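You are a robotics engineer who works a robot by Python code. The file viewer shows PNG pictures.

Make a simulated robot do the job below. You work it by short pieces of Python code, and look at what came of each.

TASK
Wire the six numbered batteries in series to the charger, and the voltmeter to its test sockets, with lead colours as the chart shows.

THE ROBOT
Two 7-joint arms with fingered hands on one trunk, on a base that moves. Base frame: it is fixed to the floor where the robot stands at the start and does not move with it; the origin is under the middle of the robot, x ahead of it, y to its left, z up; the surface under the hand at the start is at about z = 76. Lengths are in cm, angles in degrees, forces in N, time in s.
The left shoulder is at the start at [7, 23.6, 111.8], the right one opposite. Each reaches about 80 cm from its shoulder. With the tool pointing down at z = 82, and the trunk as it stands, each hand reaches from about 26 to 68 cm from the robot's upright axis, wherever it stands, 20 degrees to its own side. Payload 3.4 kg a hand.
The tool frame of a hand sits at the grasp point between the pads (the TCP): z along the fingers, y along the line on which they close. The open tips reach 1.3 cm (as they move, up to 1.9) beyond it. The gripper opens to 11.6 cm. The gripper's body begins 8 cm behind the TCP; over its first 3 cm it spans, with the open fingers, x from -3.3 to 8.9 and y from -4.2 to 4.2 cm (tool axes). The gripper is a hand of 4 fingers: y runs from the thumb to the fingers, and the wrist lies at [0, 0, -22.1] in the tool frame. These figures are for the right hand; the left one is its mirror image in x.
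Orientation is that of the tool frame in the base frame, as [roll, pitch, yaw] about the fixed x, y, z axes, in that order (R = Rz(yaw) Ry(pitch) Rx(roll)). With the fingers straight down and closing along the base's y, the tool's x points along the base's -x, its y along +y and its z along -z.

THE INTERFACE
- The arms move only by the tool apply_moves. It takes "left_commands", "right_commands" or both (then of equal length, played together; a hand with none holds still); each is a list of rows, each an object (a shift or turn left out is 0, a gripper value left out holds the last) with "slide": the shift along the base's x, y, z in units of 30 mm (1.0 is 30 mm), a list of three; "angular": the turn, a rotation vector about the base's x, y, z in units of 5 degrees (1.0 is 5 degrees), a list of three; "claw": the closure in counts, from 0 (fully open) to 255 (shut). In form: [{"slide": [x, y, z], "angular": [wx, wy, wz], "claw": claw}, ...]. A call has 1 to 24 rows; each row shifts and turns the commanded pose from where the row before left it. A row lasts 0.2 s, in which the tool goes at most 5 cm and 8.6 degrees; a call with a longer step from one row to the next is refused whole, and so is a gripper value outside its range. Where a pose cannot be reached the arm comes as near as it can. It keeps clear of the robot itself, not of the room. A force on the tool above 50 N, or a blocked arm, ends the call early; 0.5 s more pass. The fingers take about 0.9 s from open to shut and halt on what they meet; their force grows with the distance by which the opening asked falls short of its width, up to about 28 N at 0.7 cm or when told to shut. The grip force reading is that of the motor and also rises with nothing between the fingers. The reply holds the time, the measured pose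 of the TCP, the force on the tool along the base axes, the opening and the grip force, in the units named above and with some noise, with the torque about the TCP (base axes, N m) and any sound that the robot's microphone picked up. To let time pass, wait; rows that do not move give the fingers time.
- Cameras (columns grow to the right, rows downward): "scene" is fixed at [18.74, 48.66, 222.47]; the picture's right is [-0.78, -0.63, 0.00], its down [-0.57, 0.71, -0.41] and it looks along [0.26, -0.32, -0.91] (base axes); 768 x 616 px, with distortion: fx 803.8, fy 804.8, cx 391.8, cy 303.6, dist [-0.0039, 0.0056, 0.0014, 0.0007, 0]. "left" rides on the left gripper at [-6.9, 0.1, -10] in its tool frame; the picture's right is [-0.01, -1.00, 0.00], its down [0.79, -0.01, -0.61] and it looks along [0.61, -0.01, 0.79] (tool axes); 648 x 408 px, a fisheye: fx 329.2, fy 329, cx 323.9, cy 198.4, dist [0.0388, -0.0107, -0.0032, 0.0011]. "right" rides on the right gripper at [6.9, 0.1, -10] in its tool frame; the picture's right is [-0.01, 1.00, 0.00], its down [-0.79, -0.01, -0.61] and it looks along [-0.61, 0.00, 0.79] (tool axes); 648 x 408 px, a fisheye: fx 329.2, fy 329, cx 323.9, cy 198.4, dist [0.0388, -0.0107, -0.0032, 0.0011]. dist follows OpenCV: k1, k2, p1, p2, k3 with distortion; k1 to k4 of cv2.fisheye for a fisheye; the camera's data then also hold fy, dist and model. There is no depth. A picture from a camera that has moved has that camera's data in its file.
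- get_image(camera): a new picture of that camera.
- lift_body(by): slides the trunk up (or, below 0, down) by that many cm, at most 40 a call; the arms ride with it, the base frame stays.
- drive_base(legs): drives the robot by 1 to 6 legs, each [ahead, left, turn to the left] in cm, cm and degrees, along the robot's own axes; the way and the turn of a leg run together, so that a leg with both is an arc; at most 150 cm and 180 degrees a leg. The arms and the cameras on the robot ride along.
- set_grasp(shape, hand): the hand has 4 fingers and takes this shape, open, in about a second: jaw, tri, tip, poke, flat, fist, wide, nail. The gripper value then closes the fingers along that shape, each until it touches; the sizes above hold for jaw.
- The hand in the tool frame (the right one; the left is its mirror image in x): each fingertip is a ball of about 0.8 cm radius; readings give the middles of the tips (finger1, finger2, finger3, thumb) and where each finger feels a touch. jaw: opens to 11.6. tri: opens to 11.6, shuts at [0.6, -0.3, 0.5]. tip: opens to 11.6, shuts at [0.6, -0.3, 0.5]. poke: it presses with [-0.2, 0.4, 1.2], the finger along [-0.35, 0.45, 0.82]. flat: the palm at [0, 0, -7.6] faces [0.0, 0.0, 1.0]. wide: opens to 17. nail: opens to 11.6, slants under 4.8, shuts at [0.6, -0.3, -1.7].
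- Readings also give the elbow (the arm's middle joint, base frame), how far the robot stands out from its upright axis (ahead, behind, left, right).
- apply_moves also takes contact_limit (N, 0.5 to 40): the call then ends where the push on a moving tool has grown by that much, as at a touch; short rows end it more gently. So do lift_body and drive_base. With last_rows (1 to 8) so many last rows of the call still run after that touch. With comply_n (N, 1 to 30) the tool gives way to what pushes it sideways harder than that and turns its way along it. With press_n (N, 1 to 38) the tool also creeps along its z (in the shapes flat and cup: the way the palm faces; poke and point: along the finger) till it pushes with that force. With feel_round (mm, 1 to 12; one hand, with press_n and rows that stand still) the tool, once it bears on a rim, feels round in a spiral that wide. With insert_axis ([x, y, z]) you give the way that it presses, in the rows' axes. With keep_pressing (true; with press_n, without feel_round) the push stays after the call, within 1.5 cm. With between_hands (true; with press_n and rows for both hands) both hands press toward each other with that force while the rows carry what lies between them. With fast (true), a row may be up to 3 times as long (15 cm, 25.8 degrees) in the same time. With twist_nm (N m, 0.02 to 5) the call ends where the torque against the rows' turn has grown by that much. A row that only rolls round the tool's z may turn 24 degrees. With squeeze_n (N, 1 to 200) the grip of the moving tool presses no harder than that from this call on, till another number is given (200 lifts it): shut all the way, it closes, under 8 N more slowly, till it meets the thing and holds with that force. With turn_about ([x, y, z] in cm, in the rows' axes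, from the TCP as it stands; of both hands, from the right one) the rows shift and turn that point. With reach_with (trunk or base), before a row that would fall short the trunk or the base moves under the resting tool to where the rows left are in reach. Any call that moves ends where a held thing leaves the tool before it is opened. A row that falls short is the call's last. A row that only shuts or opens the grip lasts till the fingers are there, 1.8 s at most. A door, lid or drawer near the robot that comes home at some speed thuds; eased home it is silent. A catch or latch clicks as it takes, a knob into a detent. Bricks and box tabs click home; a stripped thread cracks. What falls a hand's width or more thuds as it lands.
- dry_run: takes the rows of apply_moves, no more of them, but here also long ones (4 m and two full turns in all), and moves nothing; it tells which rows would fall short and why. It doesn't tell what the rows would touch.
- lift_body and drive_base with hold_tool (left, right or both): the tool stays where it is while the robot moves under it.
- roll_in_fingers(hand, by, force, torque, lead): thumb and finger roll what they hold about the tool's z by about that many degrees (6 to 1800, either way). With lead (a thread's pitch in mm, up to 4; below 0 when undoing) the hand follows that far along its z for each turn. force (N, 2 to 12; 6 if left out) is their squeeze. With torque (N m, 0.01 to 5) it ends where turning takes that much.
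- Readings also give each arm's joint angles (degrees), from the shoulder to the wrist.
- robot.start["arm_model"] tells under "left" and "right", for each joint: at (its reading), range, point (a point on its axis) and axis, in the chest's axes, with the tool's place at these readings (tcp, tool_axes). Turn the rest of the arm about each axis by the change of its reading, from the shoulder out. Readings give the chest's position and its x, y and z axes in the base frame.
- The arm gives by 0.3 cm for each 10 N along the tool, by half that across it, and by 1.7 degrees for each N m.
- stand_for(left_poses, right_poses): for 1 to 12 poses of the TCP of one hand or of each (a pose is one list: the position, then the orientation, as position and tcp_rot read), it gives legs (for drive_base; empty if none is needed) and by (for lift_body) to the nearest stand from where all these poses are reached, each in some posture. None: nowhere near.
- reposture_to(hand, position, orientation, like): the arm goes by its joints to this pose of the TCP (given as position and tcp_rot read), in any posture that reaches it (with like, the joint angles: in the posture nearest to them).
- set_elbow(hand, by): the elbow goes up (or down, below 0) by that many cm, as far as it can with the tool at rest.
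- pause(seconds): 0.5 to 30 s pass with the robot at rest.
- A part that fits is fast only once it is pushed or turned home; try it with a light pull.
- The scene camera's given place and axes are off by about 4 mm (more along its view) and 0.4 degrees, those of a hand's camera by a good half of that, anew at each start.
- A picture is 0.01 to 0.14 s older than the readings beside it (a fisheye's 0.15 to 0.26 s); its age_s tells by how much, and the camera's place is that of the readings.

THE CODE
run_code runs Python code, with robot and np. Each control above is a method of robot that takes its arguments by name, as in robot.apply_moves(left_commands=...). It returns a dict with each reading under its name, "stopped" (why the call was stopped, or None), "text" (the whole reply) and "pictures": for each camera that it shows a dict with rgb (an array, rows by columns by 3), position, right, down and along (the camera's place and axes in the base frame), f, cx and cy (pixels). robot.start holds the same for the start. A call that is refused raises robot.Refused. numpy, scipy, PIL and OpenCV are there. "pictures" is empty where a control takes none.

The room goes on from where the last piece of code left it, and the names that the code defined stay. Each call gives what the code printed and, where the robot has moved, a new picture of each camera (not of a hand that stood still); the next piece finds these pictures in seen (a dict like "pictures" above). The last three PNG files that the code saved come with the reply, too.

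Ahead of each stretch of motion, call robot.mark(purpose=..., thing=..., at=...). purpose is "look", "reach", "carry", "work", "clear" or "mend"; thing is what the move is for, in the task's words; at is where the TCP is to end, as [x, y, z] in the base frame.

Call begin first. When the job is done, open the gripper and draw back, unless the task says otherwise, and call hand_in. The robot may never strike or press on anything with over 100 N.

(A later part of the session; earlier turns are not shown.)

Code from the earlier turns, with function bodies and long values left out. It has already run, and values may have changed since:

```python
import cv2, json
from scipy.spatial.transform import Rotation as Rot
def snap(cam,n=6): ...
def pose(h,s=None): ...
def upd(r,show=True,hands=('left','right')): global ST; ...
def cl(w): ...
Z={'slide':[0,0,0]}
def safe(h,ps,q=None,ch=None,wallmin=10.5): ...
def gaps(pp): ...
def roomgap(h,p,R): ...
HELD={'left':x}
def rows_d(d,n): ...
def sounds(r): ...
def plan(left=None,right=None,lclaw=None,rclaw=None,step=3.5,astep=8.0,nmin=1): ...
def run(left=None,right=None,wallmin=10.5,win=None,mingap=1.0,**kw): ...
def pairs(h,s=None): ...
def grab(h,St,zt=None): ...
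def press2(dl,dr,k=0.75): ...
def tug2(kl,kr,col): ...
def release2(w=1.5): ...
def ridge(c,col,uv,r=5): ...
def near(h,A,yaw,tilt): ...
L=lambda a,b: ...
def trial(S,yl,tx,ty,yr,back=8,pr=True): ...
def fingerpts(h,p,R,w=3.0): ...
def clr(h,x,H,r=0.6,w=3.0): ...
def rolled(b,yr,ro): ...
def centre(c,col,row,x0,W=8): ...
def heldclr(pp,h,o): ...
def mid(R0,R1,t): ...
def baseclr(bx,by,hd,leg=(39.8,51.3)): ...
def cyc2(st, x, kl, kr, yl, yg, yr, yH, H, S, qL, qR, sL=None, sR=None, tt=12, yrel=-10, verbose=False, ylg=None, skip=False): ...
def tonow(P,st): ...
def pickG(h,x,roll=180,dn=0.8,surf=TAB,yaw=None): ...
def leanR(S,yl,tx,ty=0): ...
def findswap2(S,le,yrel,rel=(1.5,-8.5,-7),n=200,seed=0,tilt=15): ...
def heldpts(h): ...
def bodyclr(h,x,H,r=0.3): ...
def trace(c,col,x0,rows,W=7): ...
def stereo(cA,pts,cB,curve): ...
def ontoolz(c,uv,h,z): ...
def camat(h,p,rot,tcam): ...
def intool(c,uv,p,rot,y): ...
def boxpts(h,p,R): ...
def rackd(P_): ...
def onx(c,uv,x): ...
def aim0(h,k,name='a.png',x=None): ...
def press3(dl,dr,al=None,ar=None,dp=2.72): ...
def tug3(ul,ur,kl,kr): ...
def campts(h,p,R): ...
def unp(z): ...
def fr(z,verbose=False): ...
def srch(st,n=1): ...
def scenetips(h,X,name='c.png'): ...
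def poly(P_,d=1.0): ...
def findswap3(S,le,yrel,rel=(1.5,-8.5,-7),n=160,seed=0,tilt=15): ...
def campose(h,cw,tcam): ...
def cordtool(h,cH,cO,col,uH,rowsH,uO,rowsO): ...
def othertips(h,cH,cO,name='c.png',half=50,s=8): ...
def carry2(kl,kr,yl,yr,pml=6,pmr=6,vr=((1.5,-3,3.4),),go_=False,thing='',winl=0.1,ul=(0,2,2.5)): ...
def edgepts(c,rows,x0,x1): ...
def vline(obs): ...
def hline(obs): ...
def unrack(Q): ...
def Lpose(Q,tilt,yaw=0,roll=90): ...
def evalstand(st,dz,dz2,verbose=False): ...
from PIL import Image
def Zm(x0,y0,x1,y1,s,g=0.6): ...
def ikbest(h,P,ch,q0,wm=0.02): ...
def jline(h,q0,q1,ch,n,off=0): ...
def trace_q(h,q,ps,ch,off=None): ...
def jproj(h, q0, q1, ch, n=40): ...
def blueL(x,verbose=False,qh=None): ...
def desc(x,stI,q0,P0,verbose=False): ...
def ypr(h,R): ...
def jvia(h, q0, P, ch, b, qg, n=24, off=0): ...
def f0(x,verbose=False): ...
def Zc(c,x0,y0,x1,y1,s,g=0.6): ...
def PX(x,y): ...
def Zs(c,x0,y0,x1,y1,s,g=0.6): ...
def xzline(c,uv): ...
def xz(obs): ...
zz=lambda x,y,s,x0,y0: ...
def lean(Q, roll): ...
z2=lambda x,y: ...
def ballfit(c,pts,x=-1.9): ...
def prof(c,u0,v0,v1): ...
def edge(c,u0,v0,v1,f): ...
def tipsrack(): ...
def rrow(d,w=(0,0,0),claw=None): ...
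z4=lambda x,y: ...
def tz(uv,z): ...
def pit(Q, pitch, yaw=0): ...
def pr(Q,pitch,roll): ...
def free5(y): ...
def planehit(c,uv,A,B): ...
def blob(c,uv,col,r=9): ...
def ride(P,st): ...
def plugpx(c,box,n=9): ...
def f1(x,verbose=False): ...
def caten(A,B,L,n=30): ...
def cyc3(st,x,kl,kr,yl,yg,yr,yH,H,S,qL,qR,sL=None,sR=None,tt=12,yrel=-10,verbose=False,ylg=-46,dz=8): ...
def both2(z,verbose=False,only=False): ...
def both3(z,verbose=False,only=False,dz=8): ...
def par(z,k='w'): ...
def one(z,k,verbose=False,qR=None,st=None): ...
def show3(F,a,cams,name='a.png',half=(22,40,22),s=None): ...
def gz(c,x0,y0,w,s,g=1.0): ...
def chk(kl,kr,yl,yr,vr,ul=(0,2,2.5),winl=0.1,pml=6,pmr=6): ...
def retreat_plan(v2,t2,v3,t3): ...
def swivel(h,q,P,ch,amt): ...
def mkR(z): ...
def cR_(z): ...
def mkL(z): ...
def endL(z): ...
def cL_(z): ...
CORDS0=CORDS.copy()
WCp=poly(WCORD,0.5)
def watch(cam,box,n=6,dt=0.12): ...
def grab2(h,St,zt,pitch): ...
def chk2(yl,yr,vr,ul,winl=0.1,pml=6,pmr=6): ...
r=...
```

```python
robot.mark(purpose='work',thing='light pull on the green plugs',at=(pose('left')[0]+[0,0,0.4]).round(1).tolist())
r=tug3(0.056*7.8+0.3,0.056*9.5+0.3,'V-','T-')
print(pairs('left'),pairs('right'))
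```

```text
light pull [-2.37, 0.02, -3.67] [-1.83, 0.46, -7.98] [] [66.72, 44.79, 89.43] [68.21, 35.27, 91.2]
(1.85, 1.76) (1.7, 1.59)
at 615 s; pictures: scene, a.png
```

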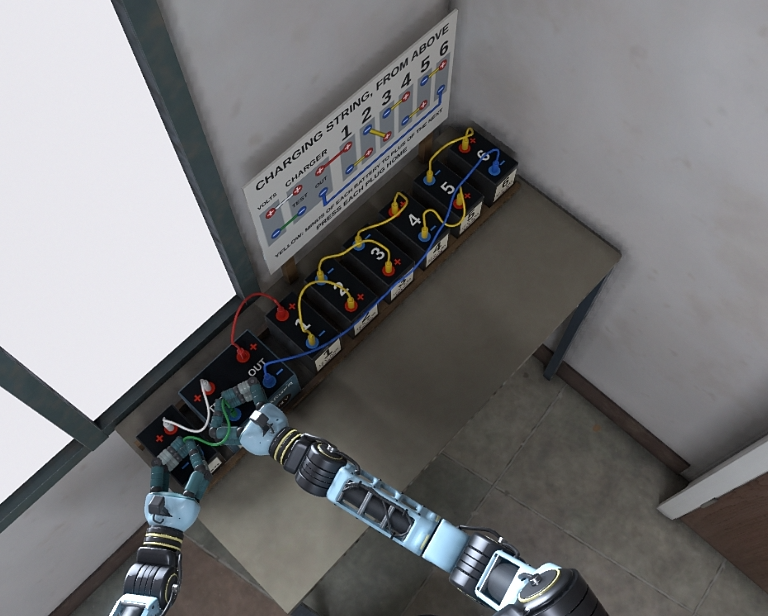

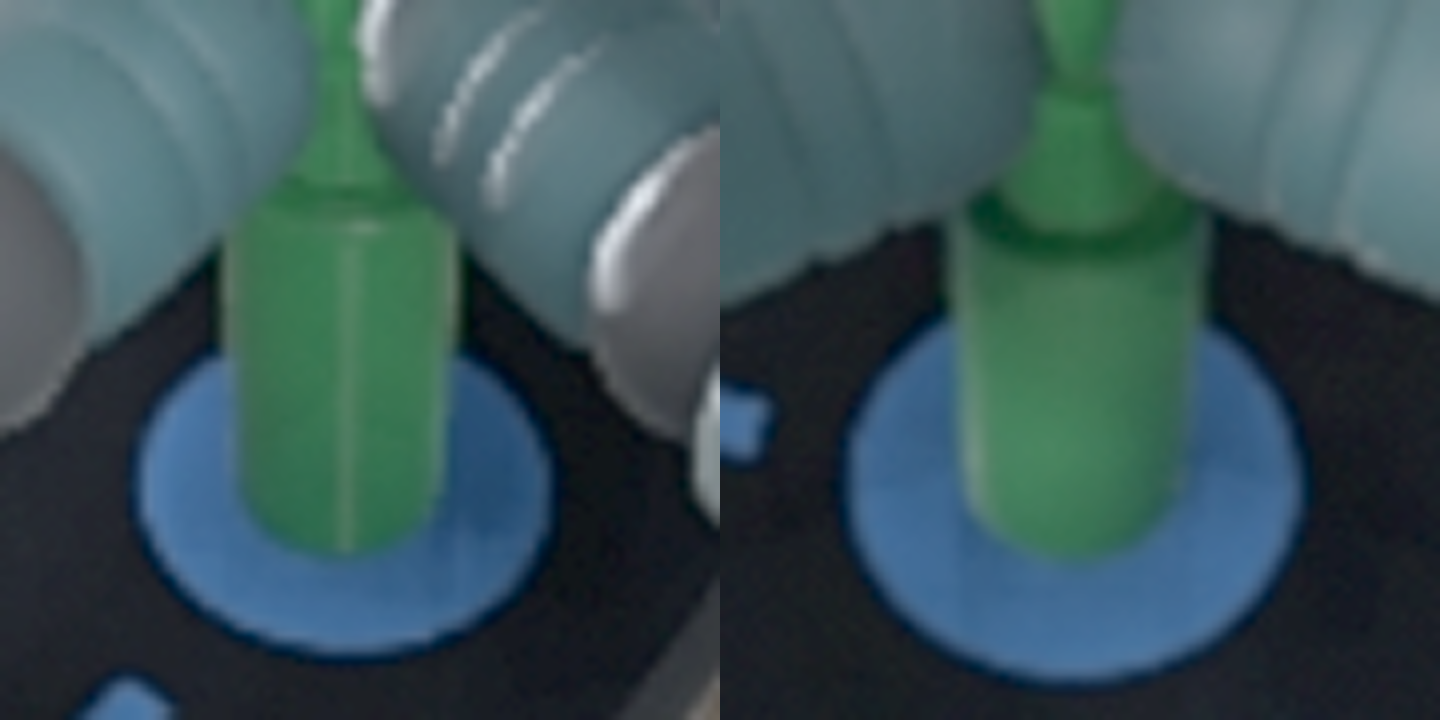

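```python
ims=[]
for h,(x0,y0) in (('left',(297,240)),('right',(292,280))):
    c0=seen[h]; c1=snap(h,4)
    ims.append(np.hstack([gz(c0,x0,y0,62,9),gz(c1,x0,y0,62,9)]))
Image.fromarray(np.vstack(ims)).save('a.png')
```

```text
at 615 s; pictures: a.png
```

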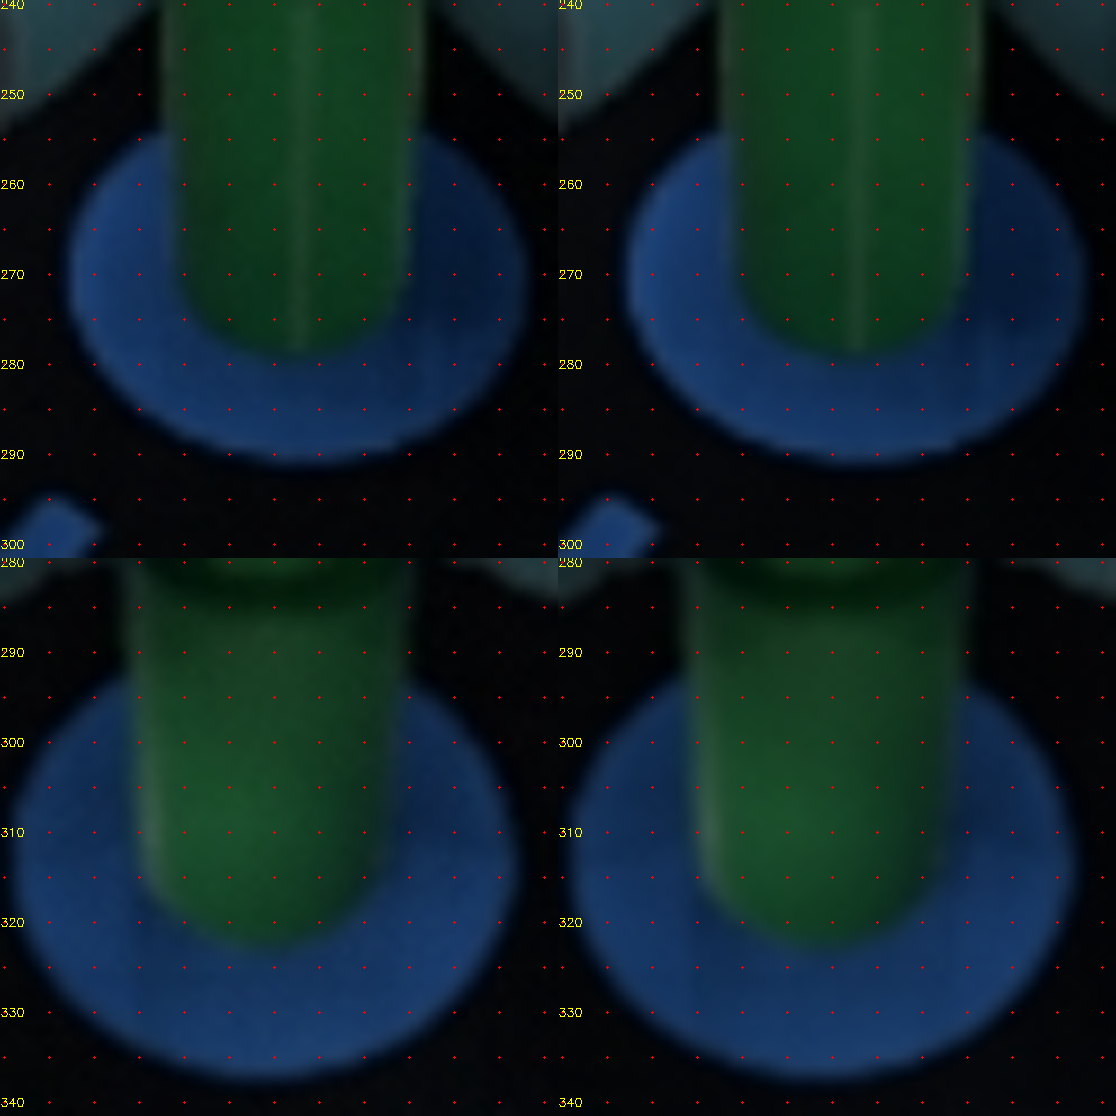

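```python
pR,RR=pose('right'); pL,RL=pose('left')
zr=RR[:,2]*[1,1,0]; zr/=np.linalg.norm(zr); zl=RL[:,2]*[1,1,0]; zl/=np.linalg.norm(zl)
Wr=[(pR-zr*3.0+[0,0.35,0.1],RR),(pR-zr*7+[0,0.2,1.2],RR),(pR-zr*13+[0,-3.5,6],Rot.from_euler('z',10,degrees=True).as_matrix()@RR)]
Wl=[(pL-zl*4+[0,0,0.3],RL),(pL-zl*12+[0,0,6],RL)]
out,pp,n=plan(Wl,Wr,step=2.6,astep=6)
print(n,gaps(pp).round(1)); safe('left',pp['left']); safe('right',pp['right'])
print([clr('right',x,CORDS0,0.5,w=1.6) for x in pp['right']],[clr('right',x,WCp,0.22,w=1.6) for x in pp['right']],[clr('left',x,WCp,0.22,w=1.6) for x in pp['left']])
print([round(roomgap('right',*x),1) for x in pp['right']],[round(roomgap('left',*x),1) for x in pp['left']])
print(robot.dry_run(**out)['text'])
```

```text
7 [ 1.5  3.3  5.4  7.1  9.6 12.4 15.2 18.1]
 left q [  61   63 -100  107  -98  -28 -105] elb [ 36.  97. 113.] elb zmin 108 wall(elb,wrist) 130.6 108.6 wrist zmin 91 margin 37 err 0.0 dq 5
 right q [  2  40 -27 116  -1 -13 126] elb [ 5. 16. 99.] elb zmin 93 wall(elb,wrist) 56.5 68.6 wrist zmin 93 margin 28 err 0.0 dq 8
[0.6, 2.2, 4.1, 6.0, 7.0, 8.0, 9.1, 10.3] [-0.2, 1.7, 3.7, 5.8, 8.0, 10.0, 12.0, 14.1] [1.2, 3.0, 4.9, 6.4, 8.1, 9.9, 11.4, 13.1]
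[2.1, 2.4, 3.1, 4.7, 6.6, 8.4, 10.3, 12.1] [0.4, 0.5, 0.7, 1.8, 3.3, 5.0, 6.9, 8.8]
every row is in reach
left fingertips at the last pose, as now bent (base frame): [[61.6, 54.9, 97.4], [61.3, 55.1, 93.6], [59.7, 54.1, 93.6], [60.2, 54.0, 97.4]]
right fingertips at the last pose, as now bent (base frame): [[53.8, 29.6, 99.5], [53.5, 29.5, 95.7], [53.0, 31.2, 95.7], [53.4, 31.2, 99.5]]
at 615 s; pictures: scene
```

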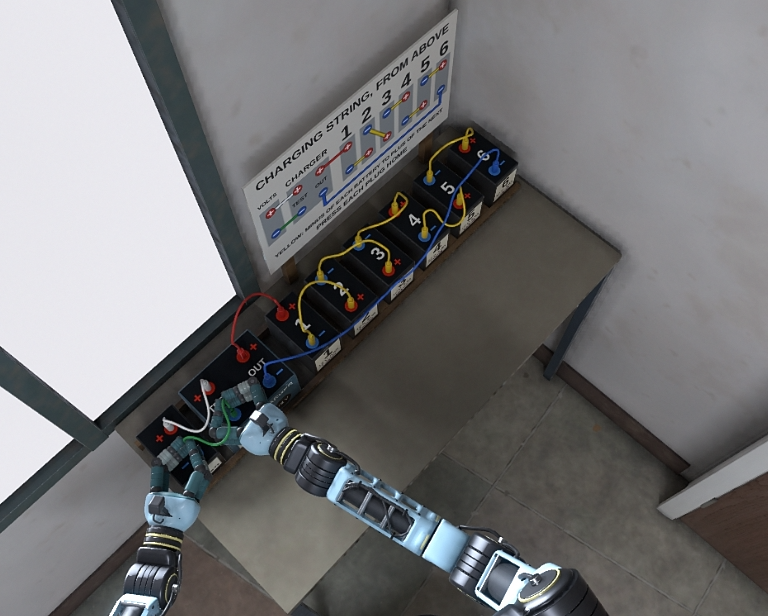

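```python
Wr=[(pR-zr*3.0+[0,0.35,0.0],RR),(pR-zr*8.5+[0,0.2,0.0],RR),(pR-zr*15+[0,-3.0,4],Rot.from_euler('z',8,degrees=True).as_matrix()@RR)]
Wl=[(pL-zl*4.5+[0,0,0.3],RL),(pL-zl*13+[0,0,6],RL)]
robot.mark(purpose='clear',thing='green lead',at=Wr[-1][0].round(1).tolist())
r=release2(1.5); HELD.clear(); print(sounds(r),r['left_ft_force'],r['right_ft_force'])
op=lambda s:cl(1.5+9.5*min(1,max(0,(s-0.5)*2)))
r=run(Wl,Wr,step=2.4,astep=6,rclaw=op,lclaw=op,still=3,mingap=0.8); print(sounds(r))
```

```text
[] [-0.3, 1.0, 0.8] [-0.1, -0.7, 0.2]
 left q [  61   64 -101  108  -99  -28 -104] elb [ 36.  97. 113.] elb zmin 108 wall(elb,wrist) 130.4 108.6 wrist zmin 91 margin 36 err 0.0 dq 5
 right q [ -6  36 -24 117  -7 -12 126] elb [ 2. 18. 97.] elb zmin 93 wall(elb,wrist) 58.4 69.4 wrist zmin 93 margin 27 err 0.0 dq 7
 rows 8 hand gap 1.6
t 620.1 stopped: None
  left p [59.91, 55.81, 95.47] rot [-171.7, 86.7, 129.3] F [-1.2, 0.9, -0.1] T [0.0, 0.01, -0.01] w 10.89 gf 0.2
     q [60.0, 64.1, -99.6, 107.7, -99.4, -27.5, -104.4] elb [35.82, 97.22, 112.82] tips [[-1.9, 6.22, 0.54], [1.95, 6.35, 0.53], [1.93, -6.28, 0.27], [-1.91, -6.31, 0.39]]
  right p [53.14, 31.14, 95.44] rot [174.7, -84.7, 17.3] F [0.9, 0.2, 0.6] T [0.01, 0.01, 0.01] w 10.99 gf 0.1
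     q [-5.9, 35.0, -23.4, 117.4, -4.1, -12.3, 122.6] elb [2.03, 18.39, 97.24] tips [[1.9, 6.25, 0.47], [-1.93, 6.24, 0.33], [-1.86, -6.37, 0.54], [1.76, -6.27, 0.53]]
    left_mean force: [-0.31, 0.32, 0.34]
    right_mean force: [-0.03, 0.1, 0.34]
    left joints allow a turn about the tool's z of: [70.0, -270.0]
    right joints allow a turn about the tool's z of: [140.0, -360.0]
    stands out: [59.3, 26.3, 53.8, 45.7]
    chest position: [5.25, 57.04, 120.49]
[]
at 620 s; pictures: scene, right, left
```

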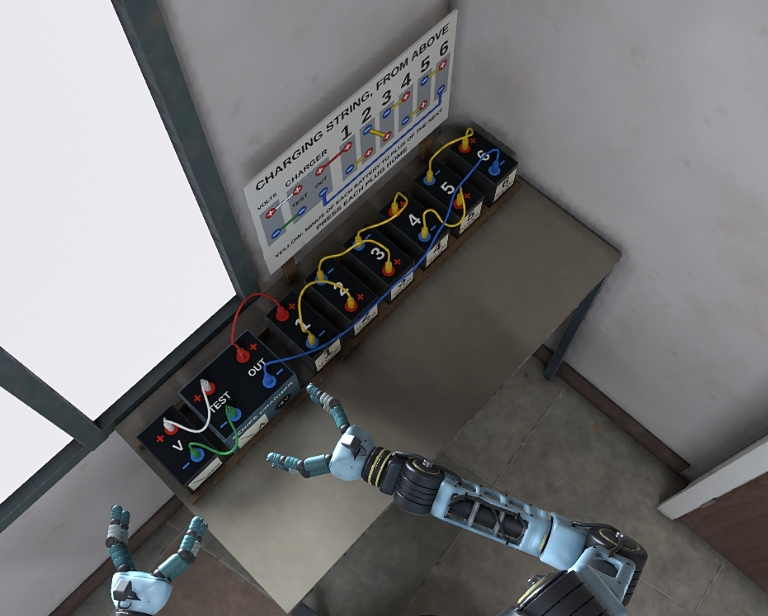

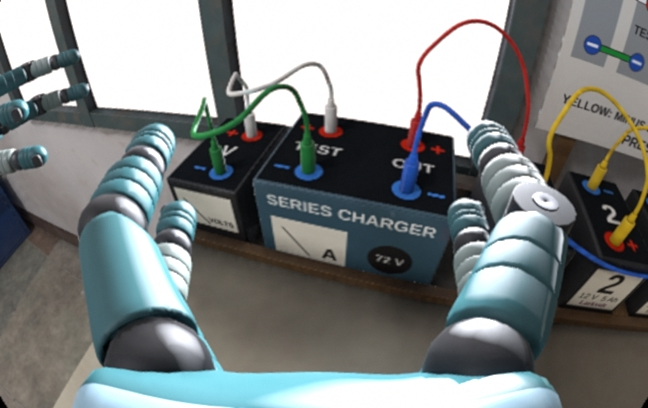

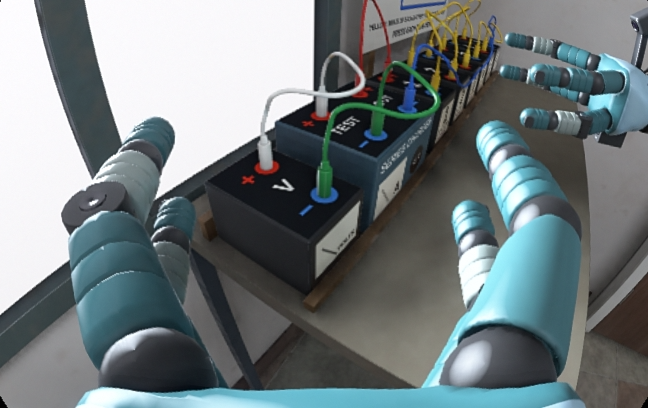

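```python
cs=snap('scene',10); g=lambda x:(255*(x/255.)**0.7).astype(np.uint8)
def rot(im,c,ang,w,h,s):
    M=cv2.getRotationMatrix2D(c,ang,s); M[:,2]+=np.array([w/2,h/2])-c; return cv2.warpAffine(im,M,(w,h),flags=cv2.INTER_CUBIC)
A=rot(g(cs['rgb']),(335,285),-42,1750,900,3.4); Image.fromarray(A).save('a.png')
s0=robot.start['pictures']['scene']['rgb']; B=rot(g(s0),(335,285),-42,1750,900,3.4); Image.fromarray(B).save('b.png')
cR=snap('right',8); cL=snap('left',8)
Image.fromarray(np.hstack([cv2.resize(g(cR['rgb'])[60:300,160:470],None,fx=3,fy=3,interpolation=cv2.INTER_CUBIC),cv2.resize(g(cL['rgb'])[30:270,220:490],None,fx=3,fy=3,interpolation=cv2.INTER_CUBIC)])).save('c.png')
```

```text
at 620 s; pictures: a.png, b.png, c.png
```

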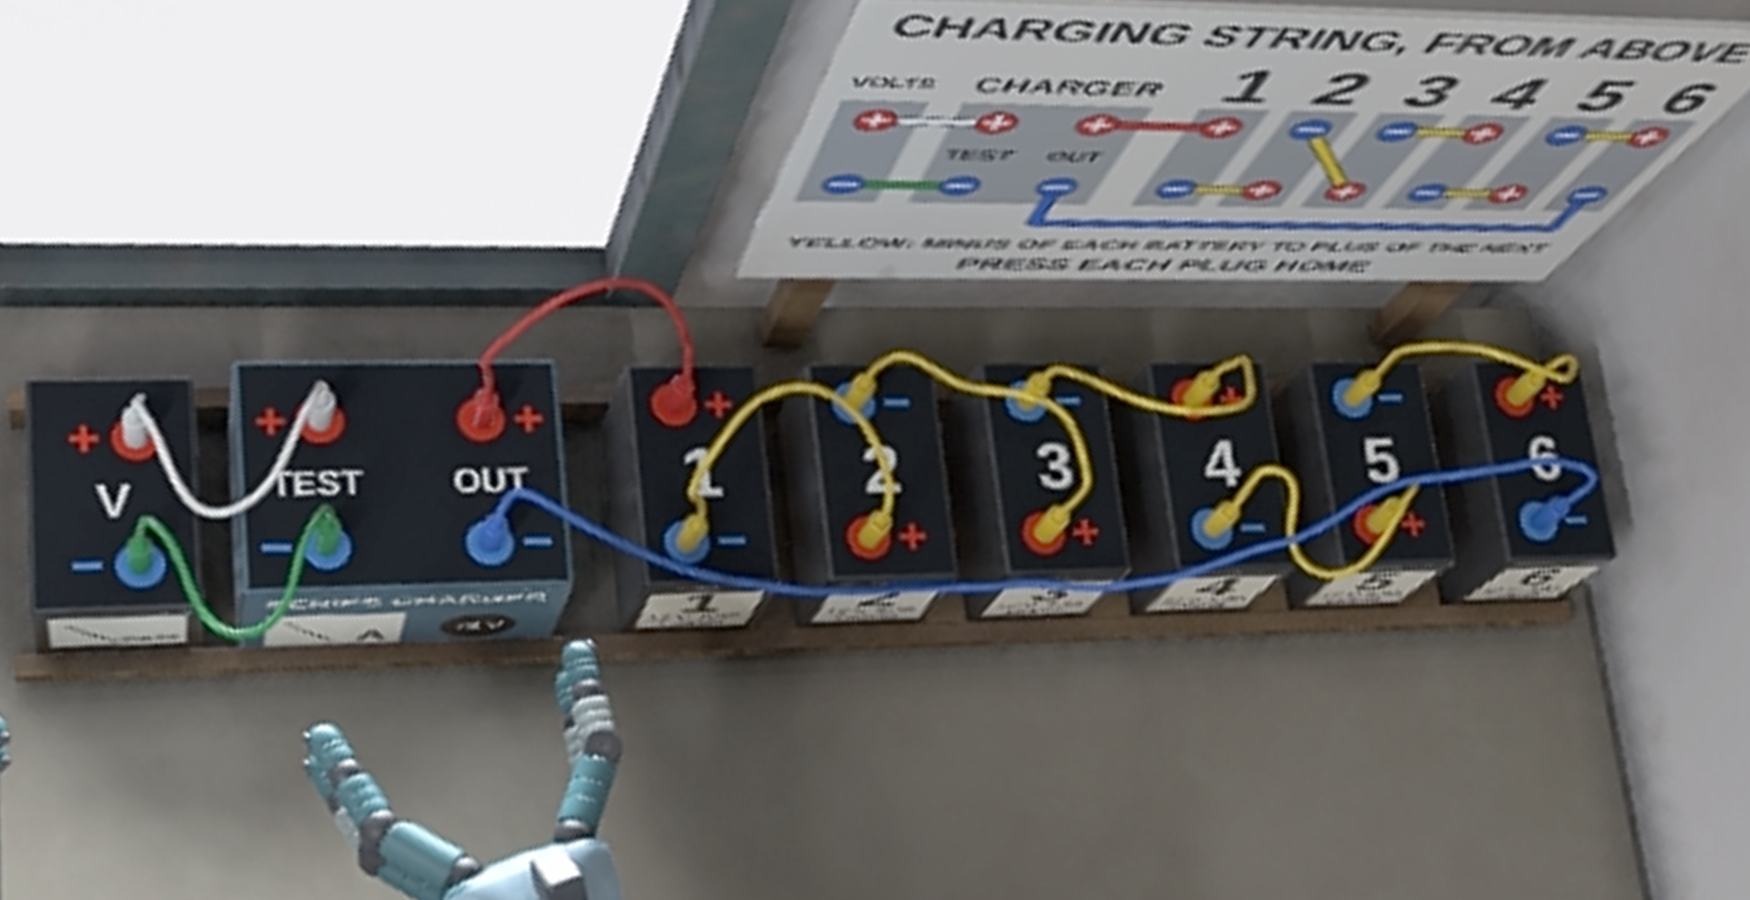

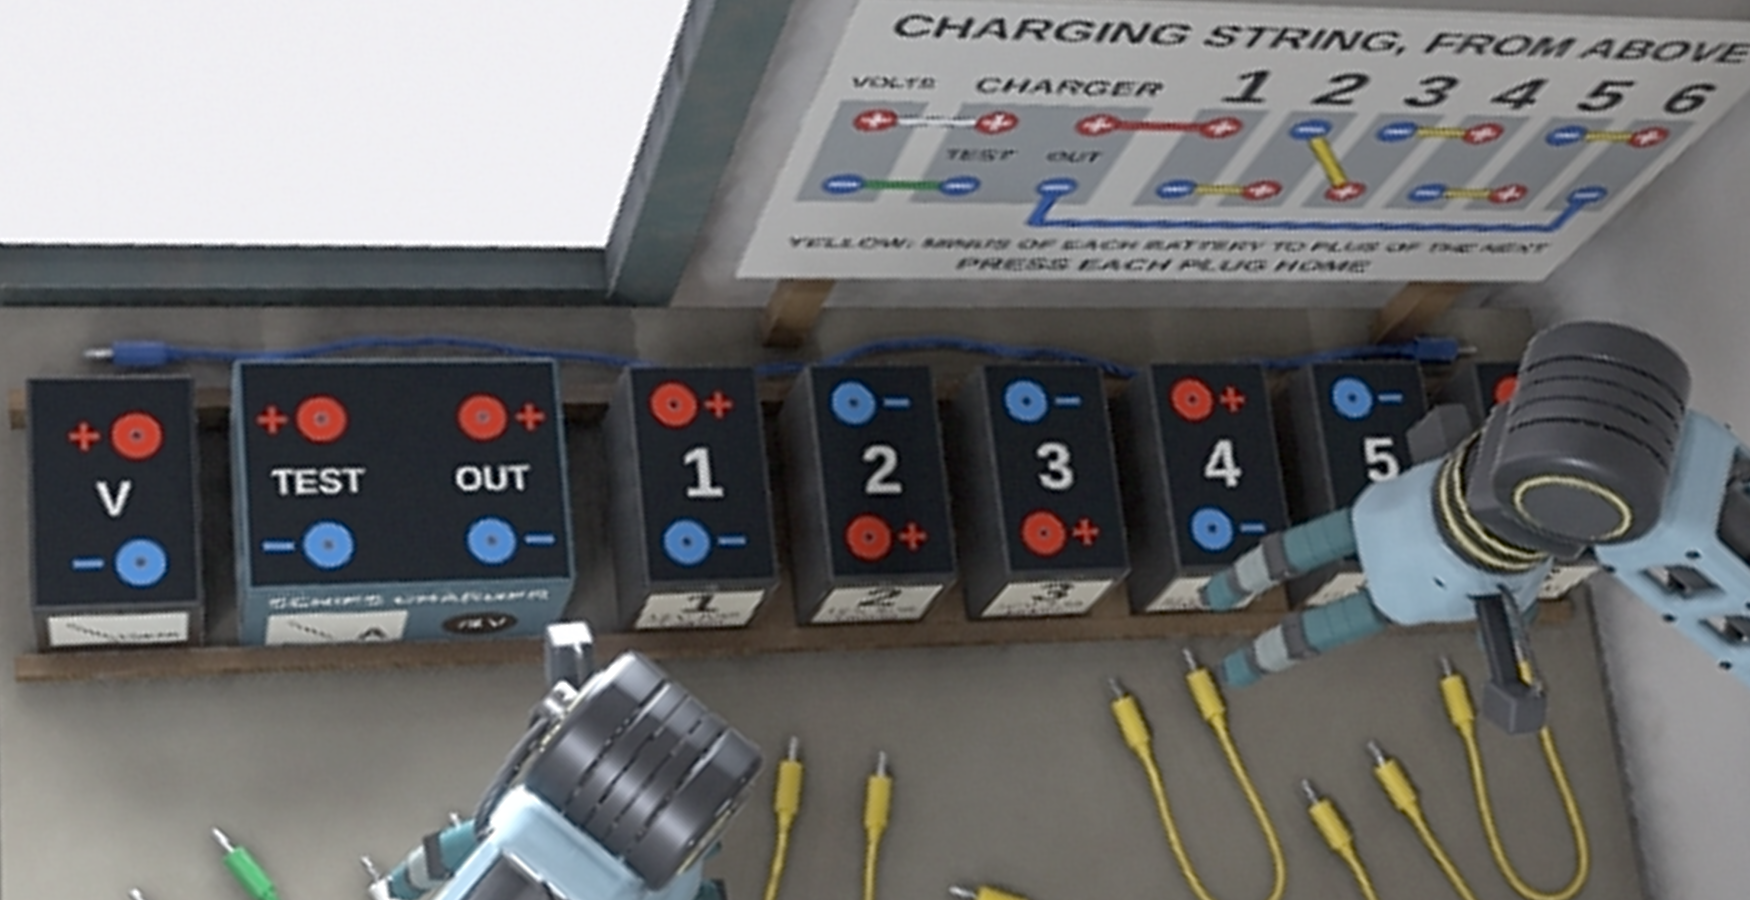

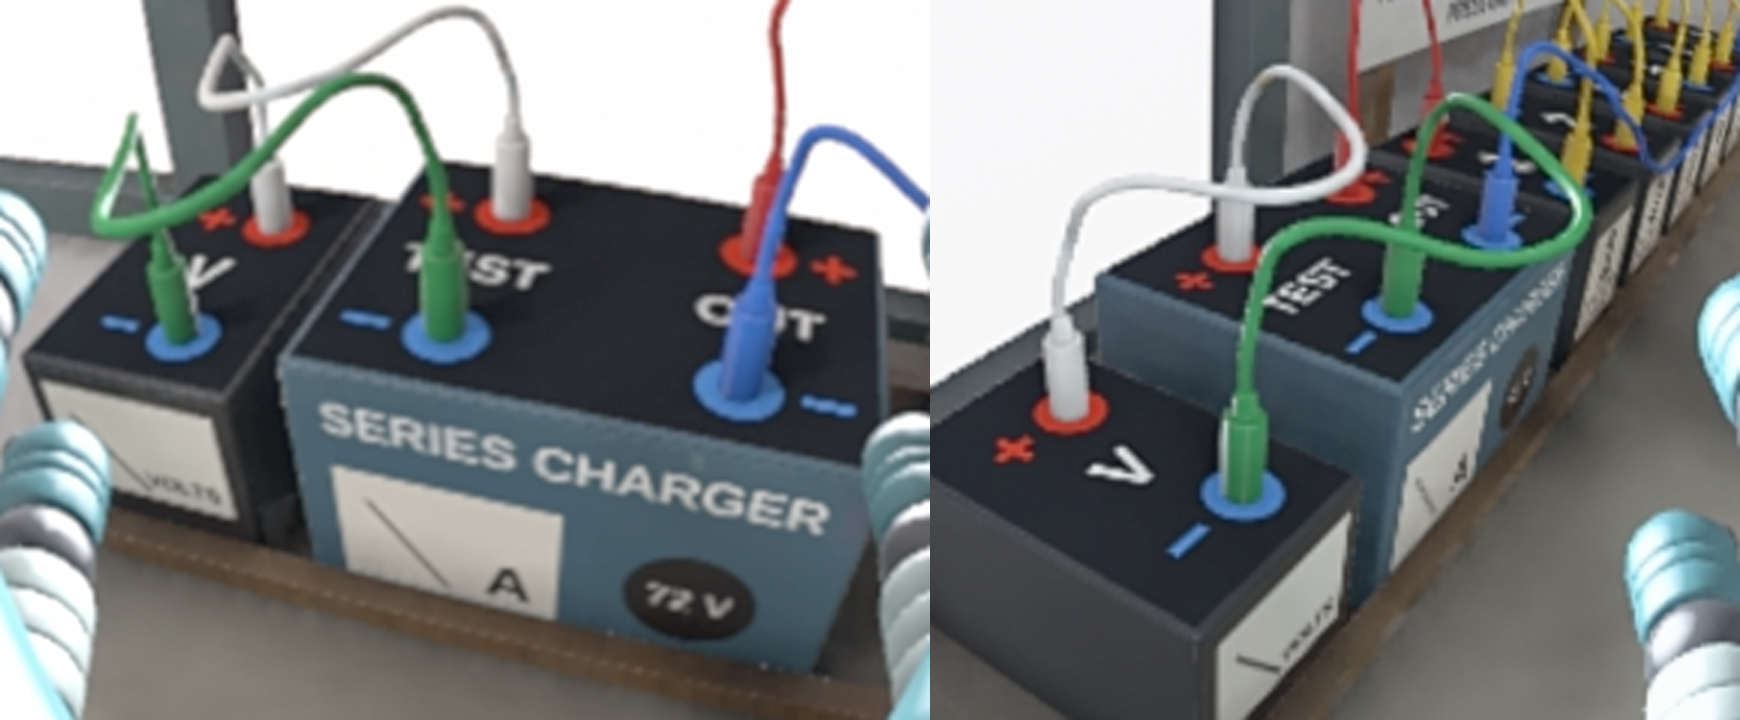

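Request:
hand_in()

```text
Handed in.
```

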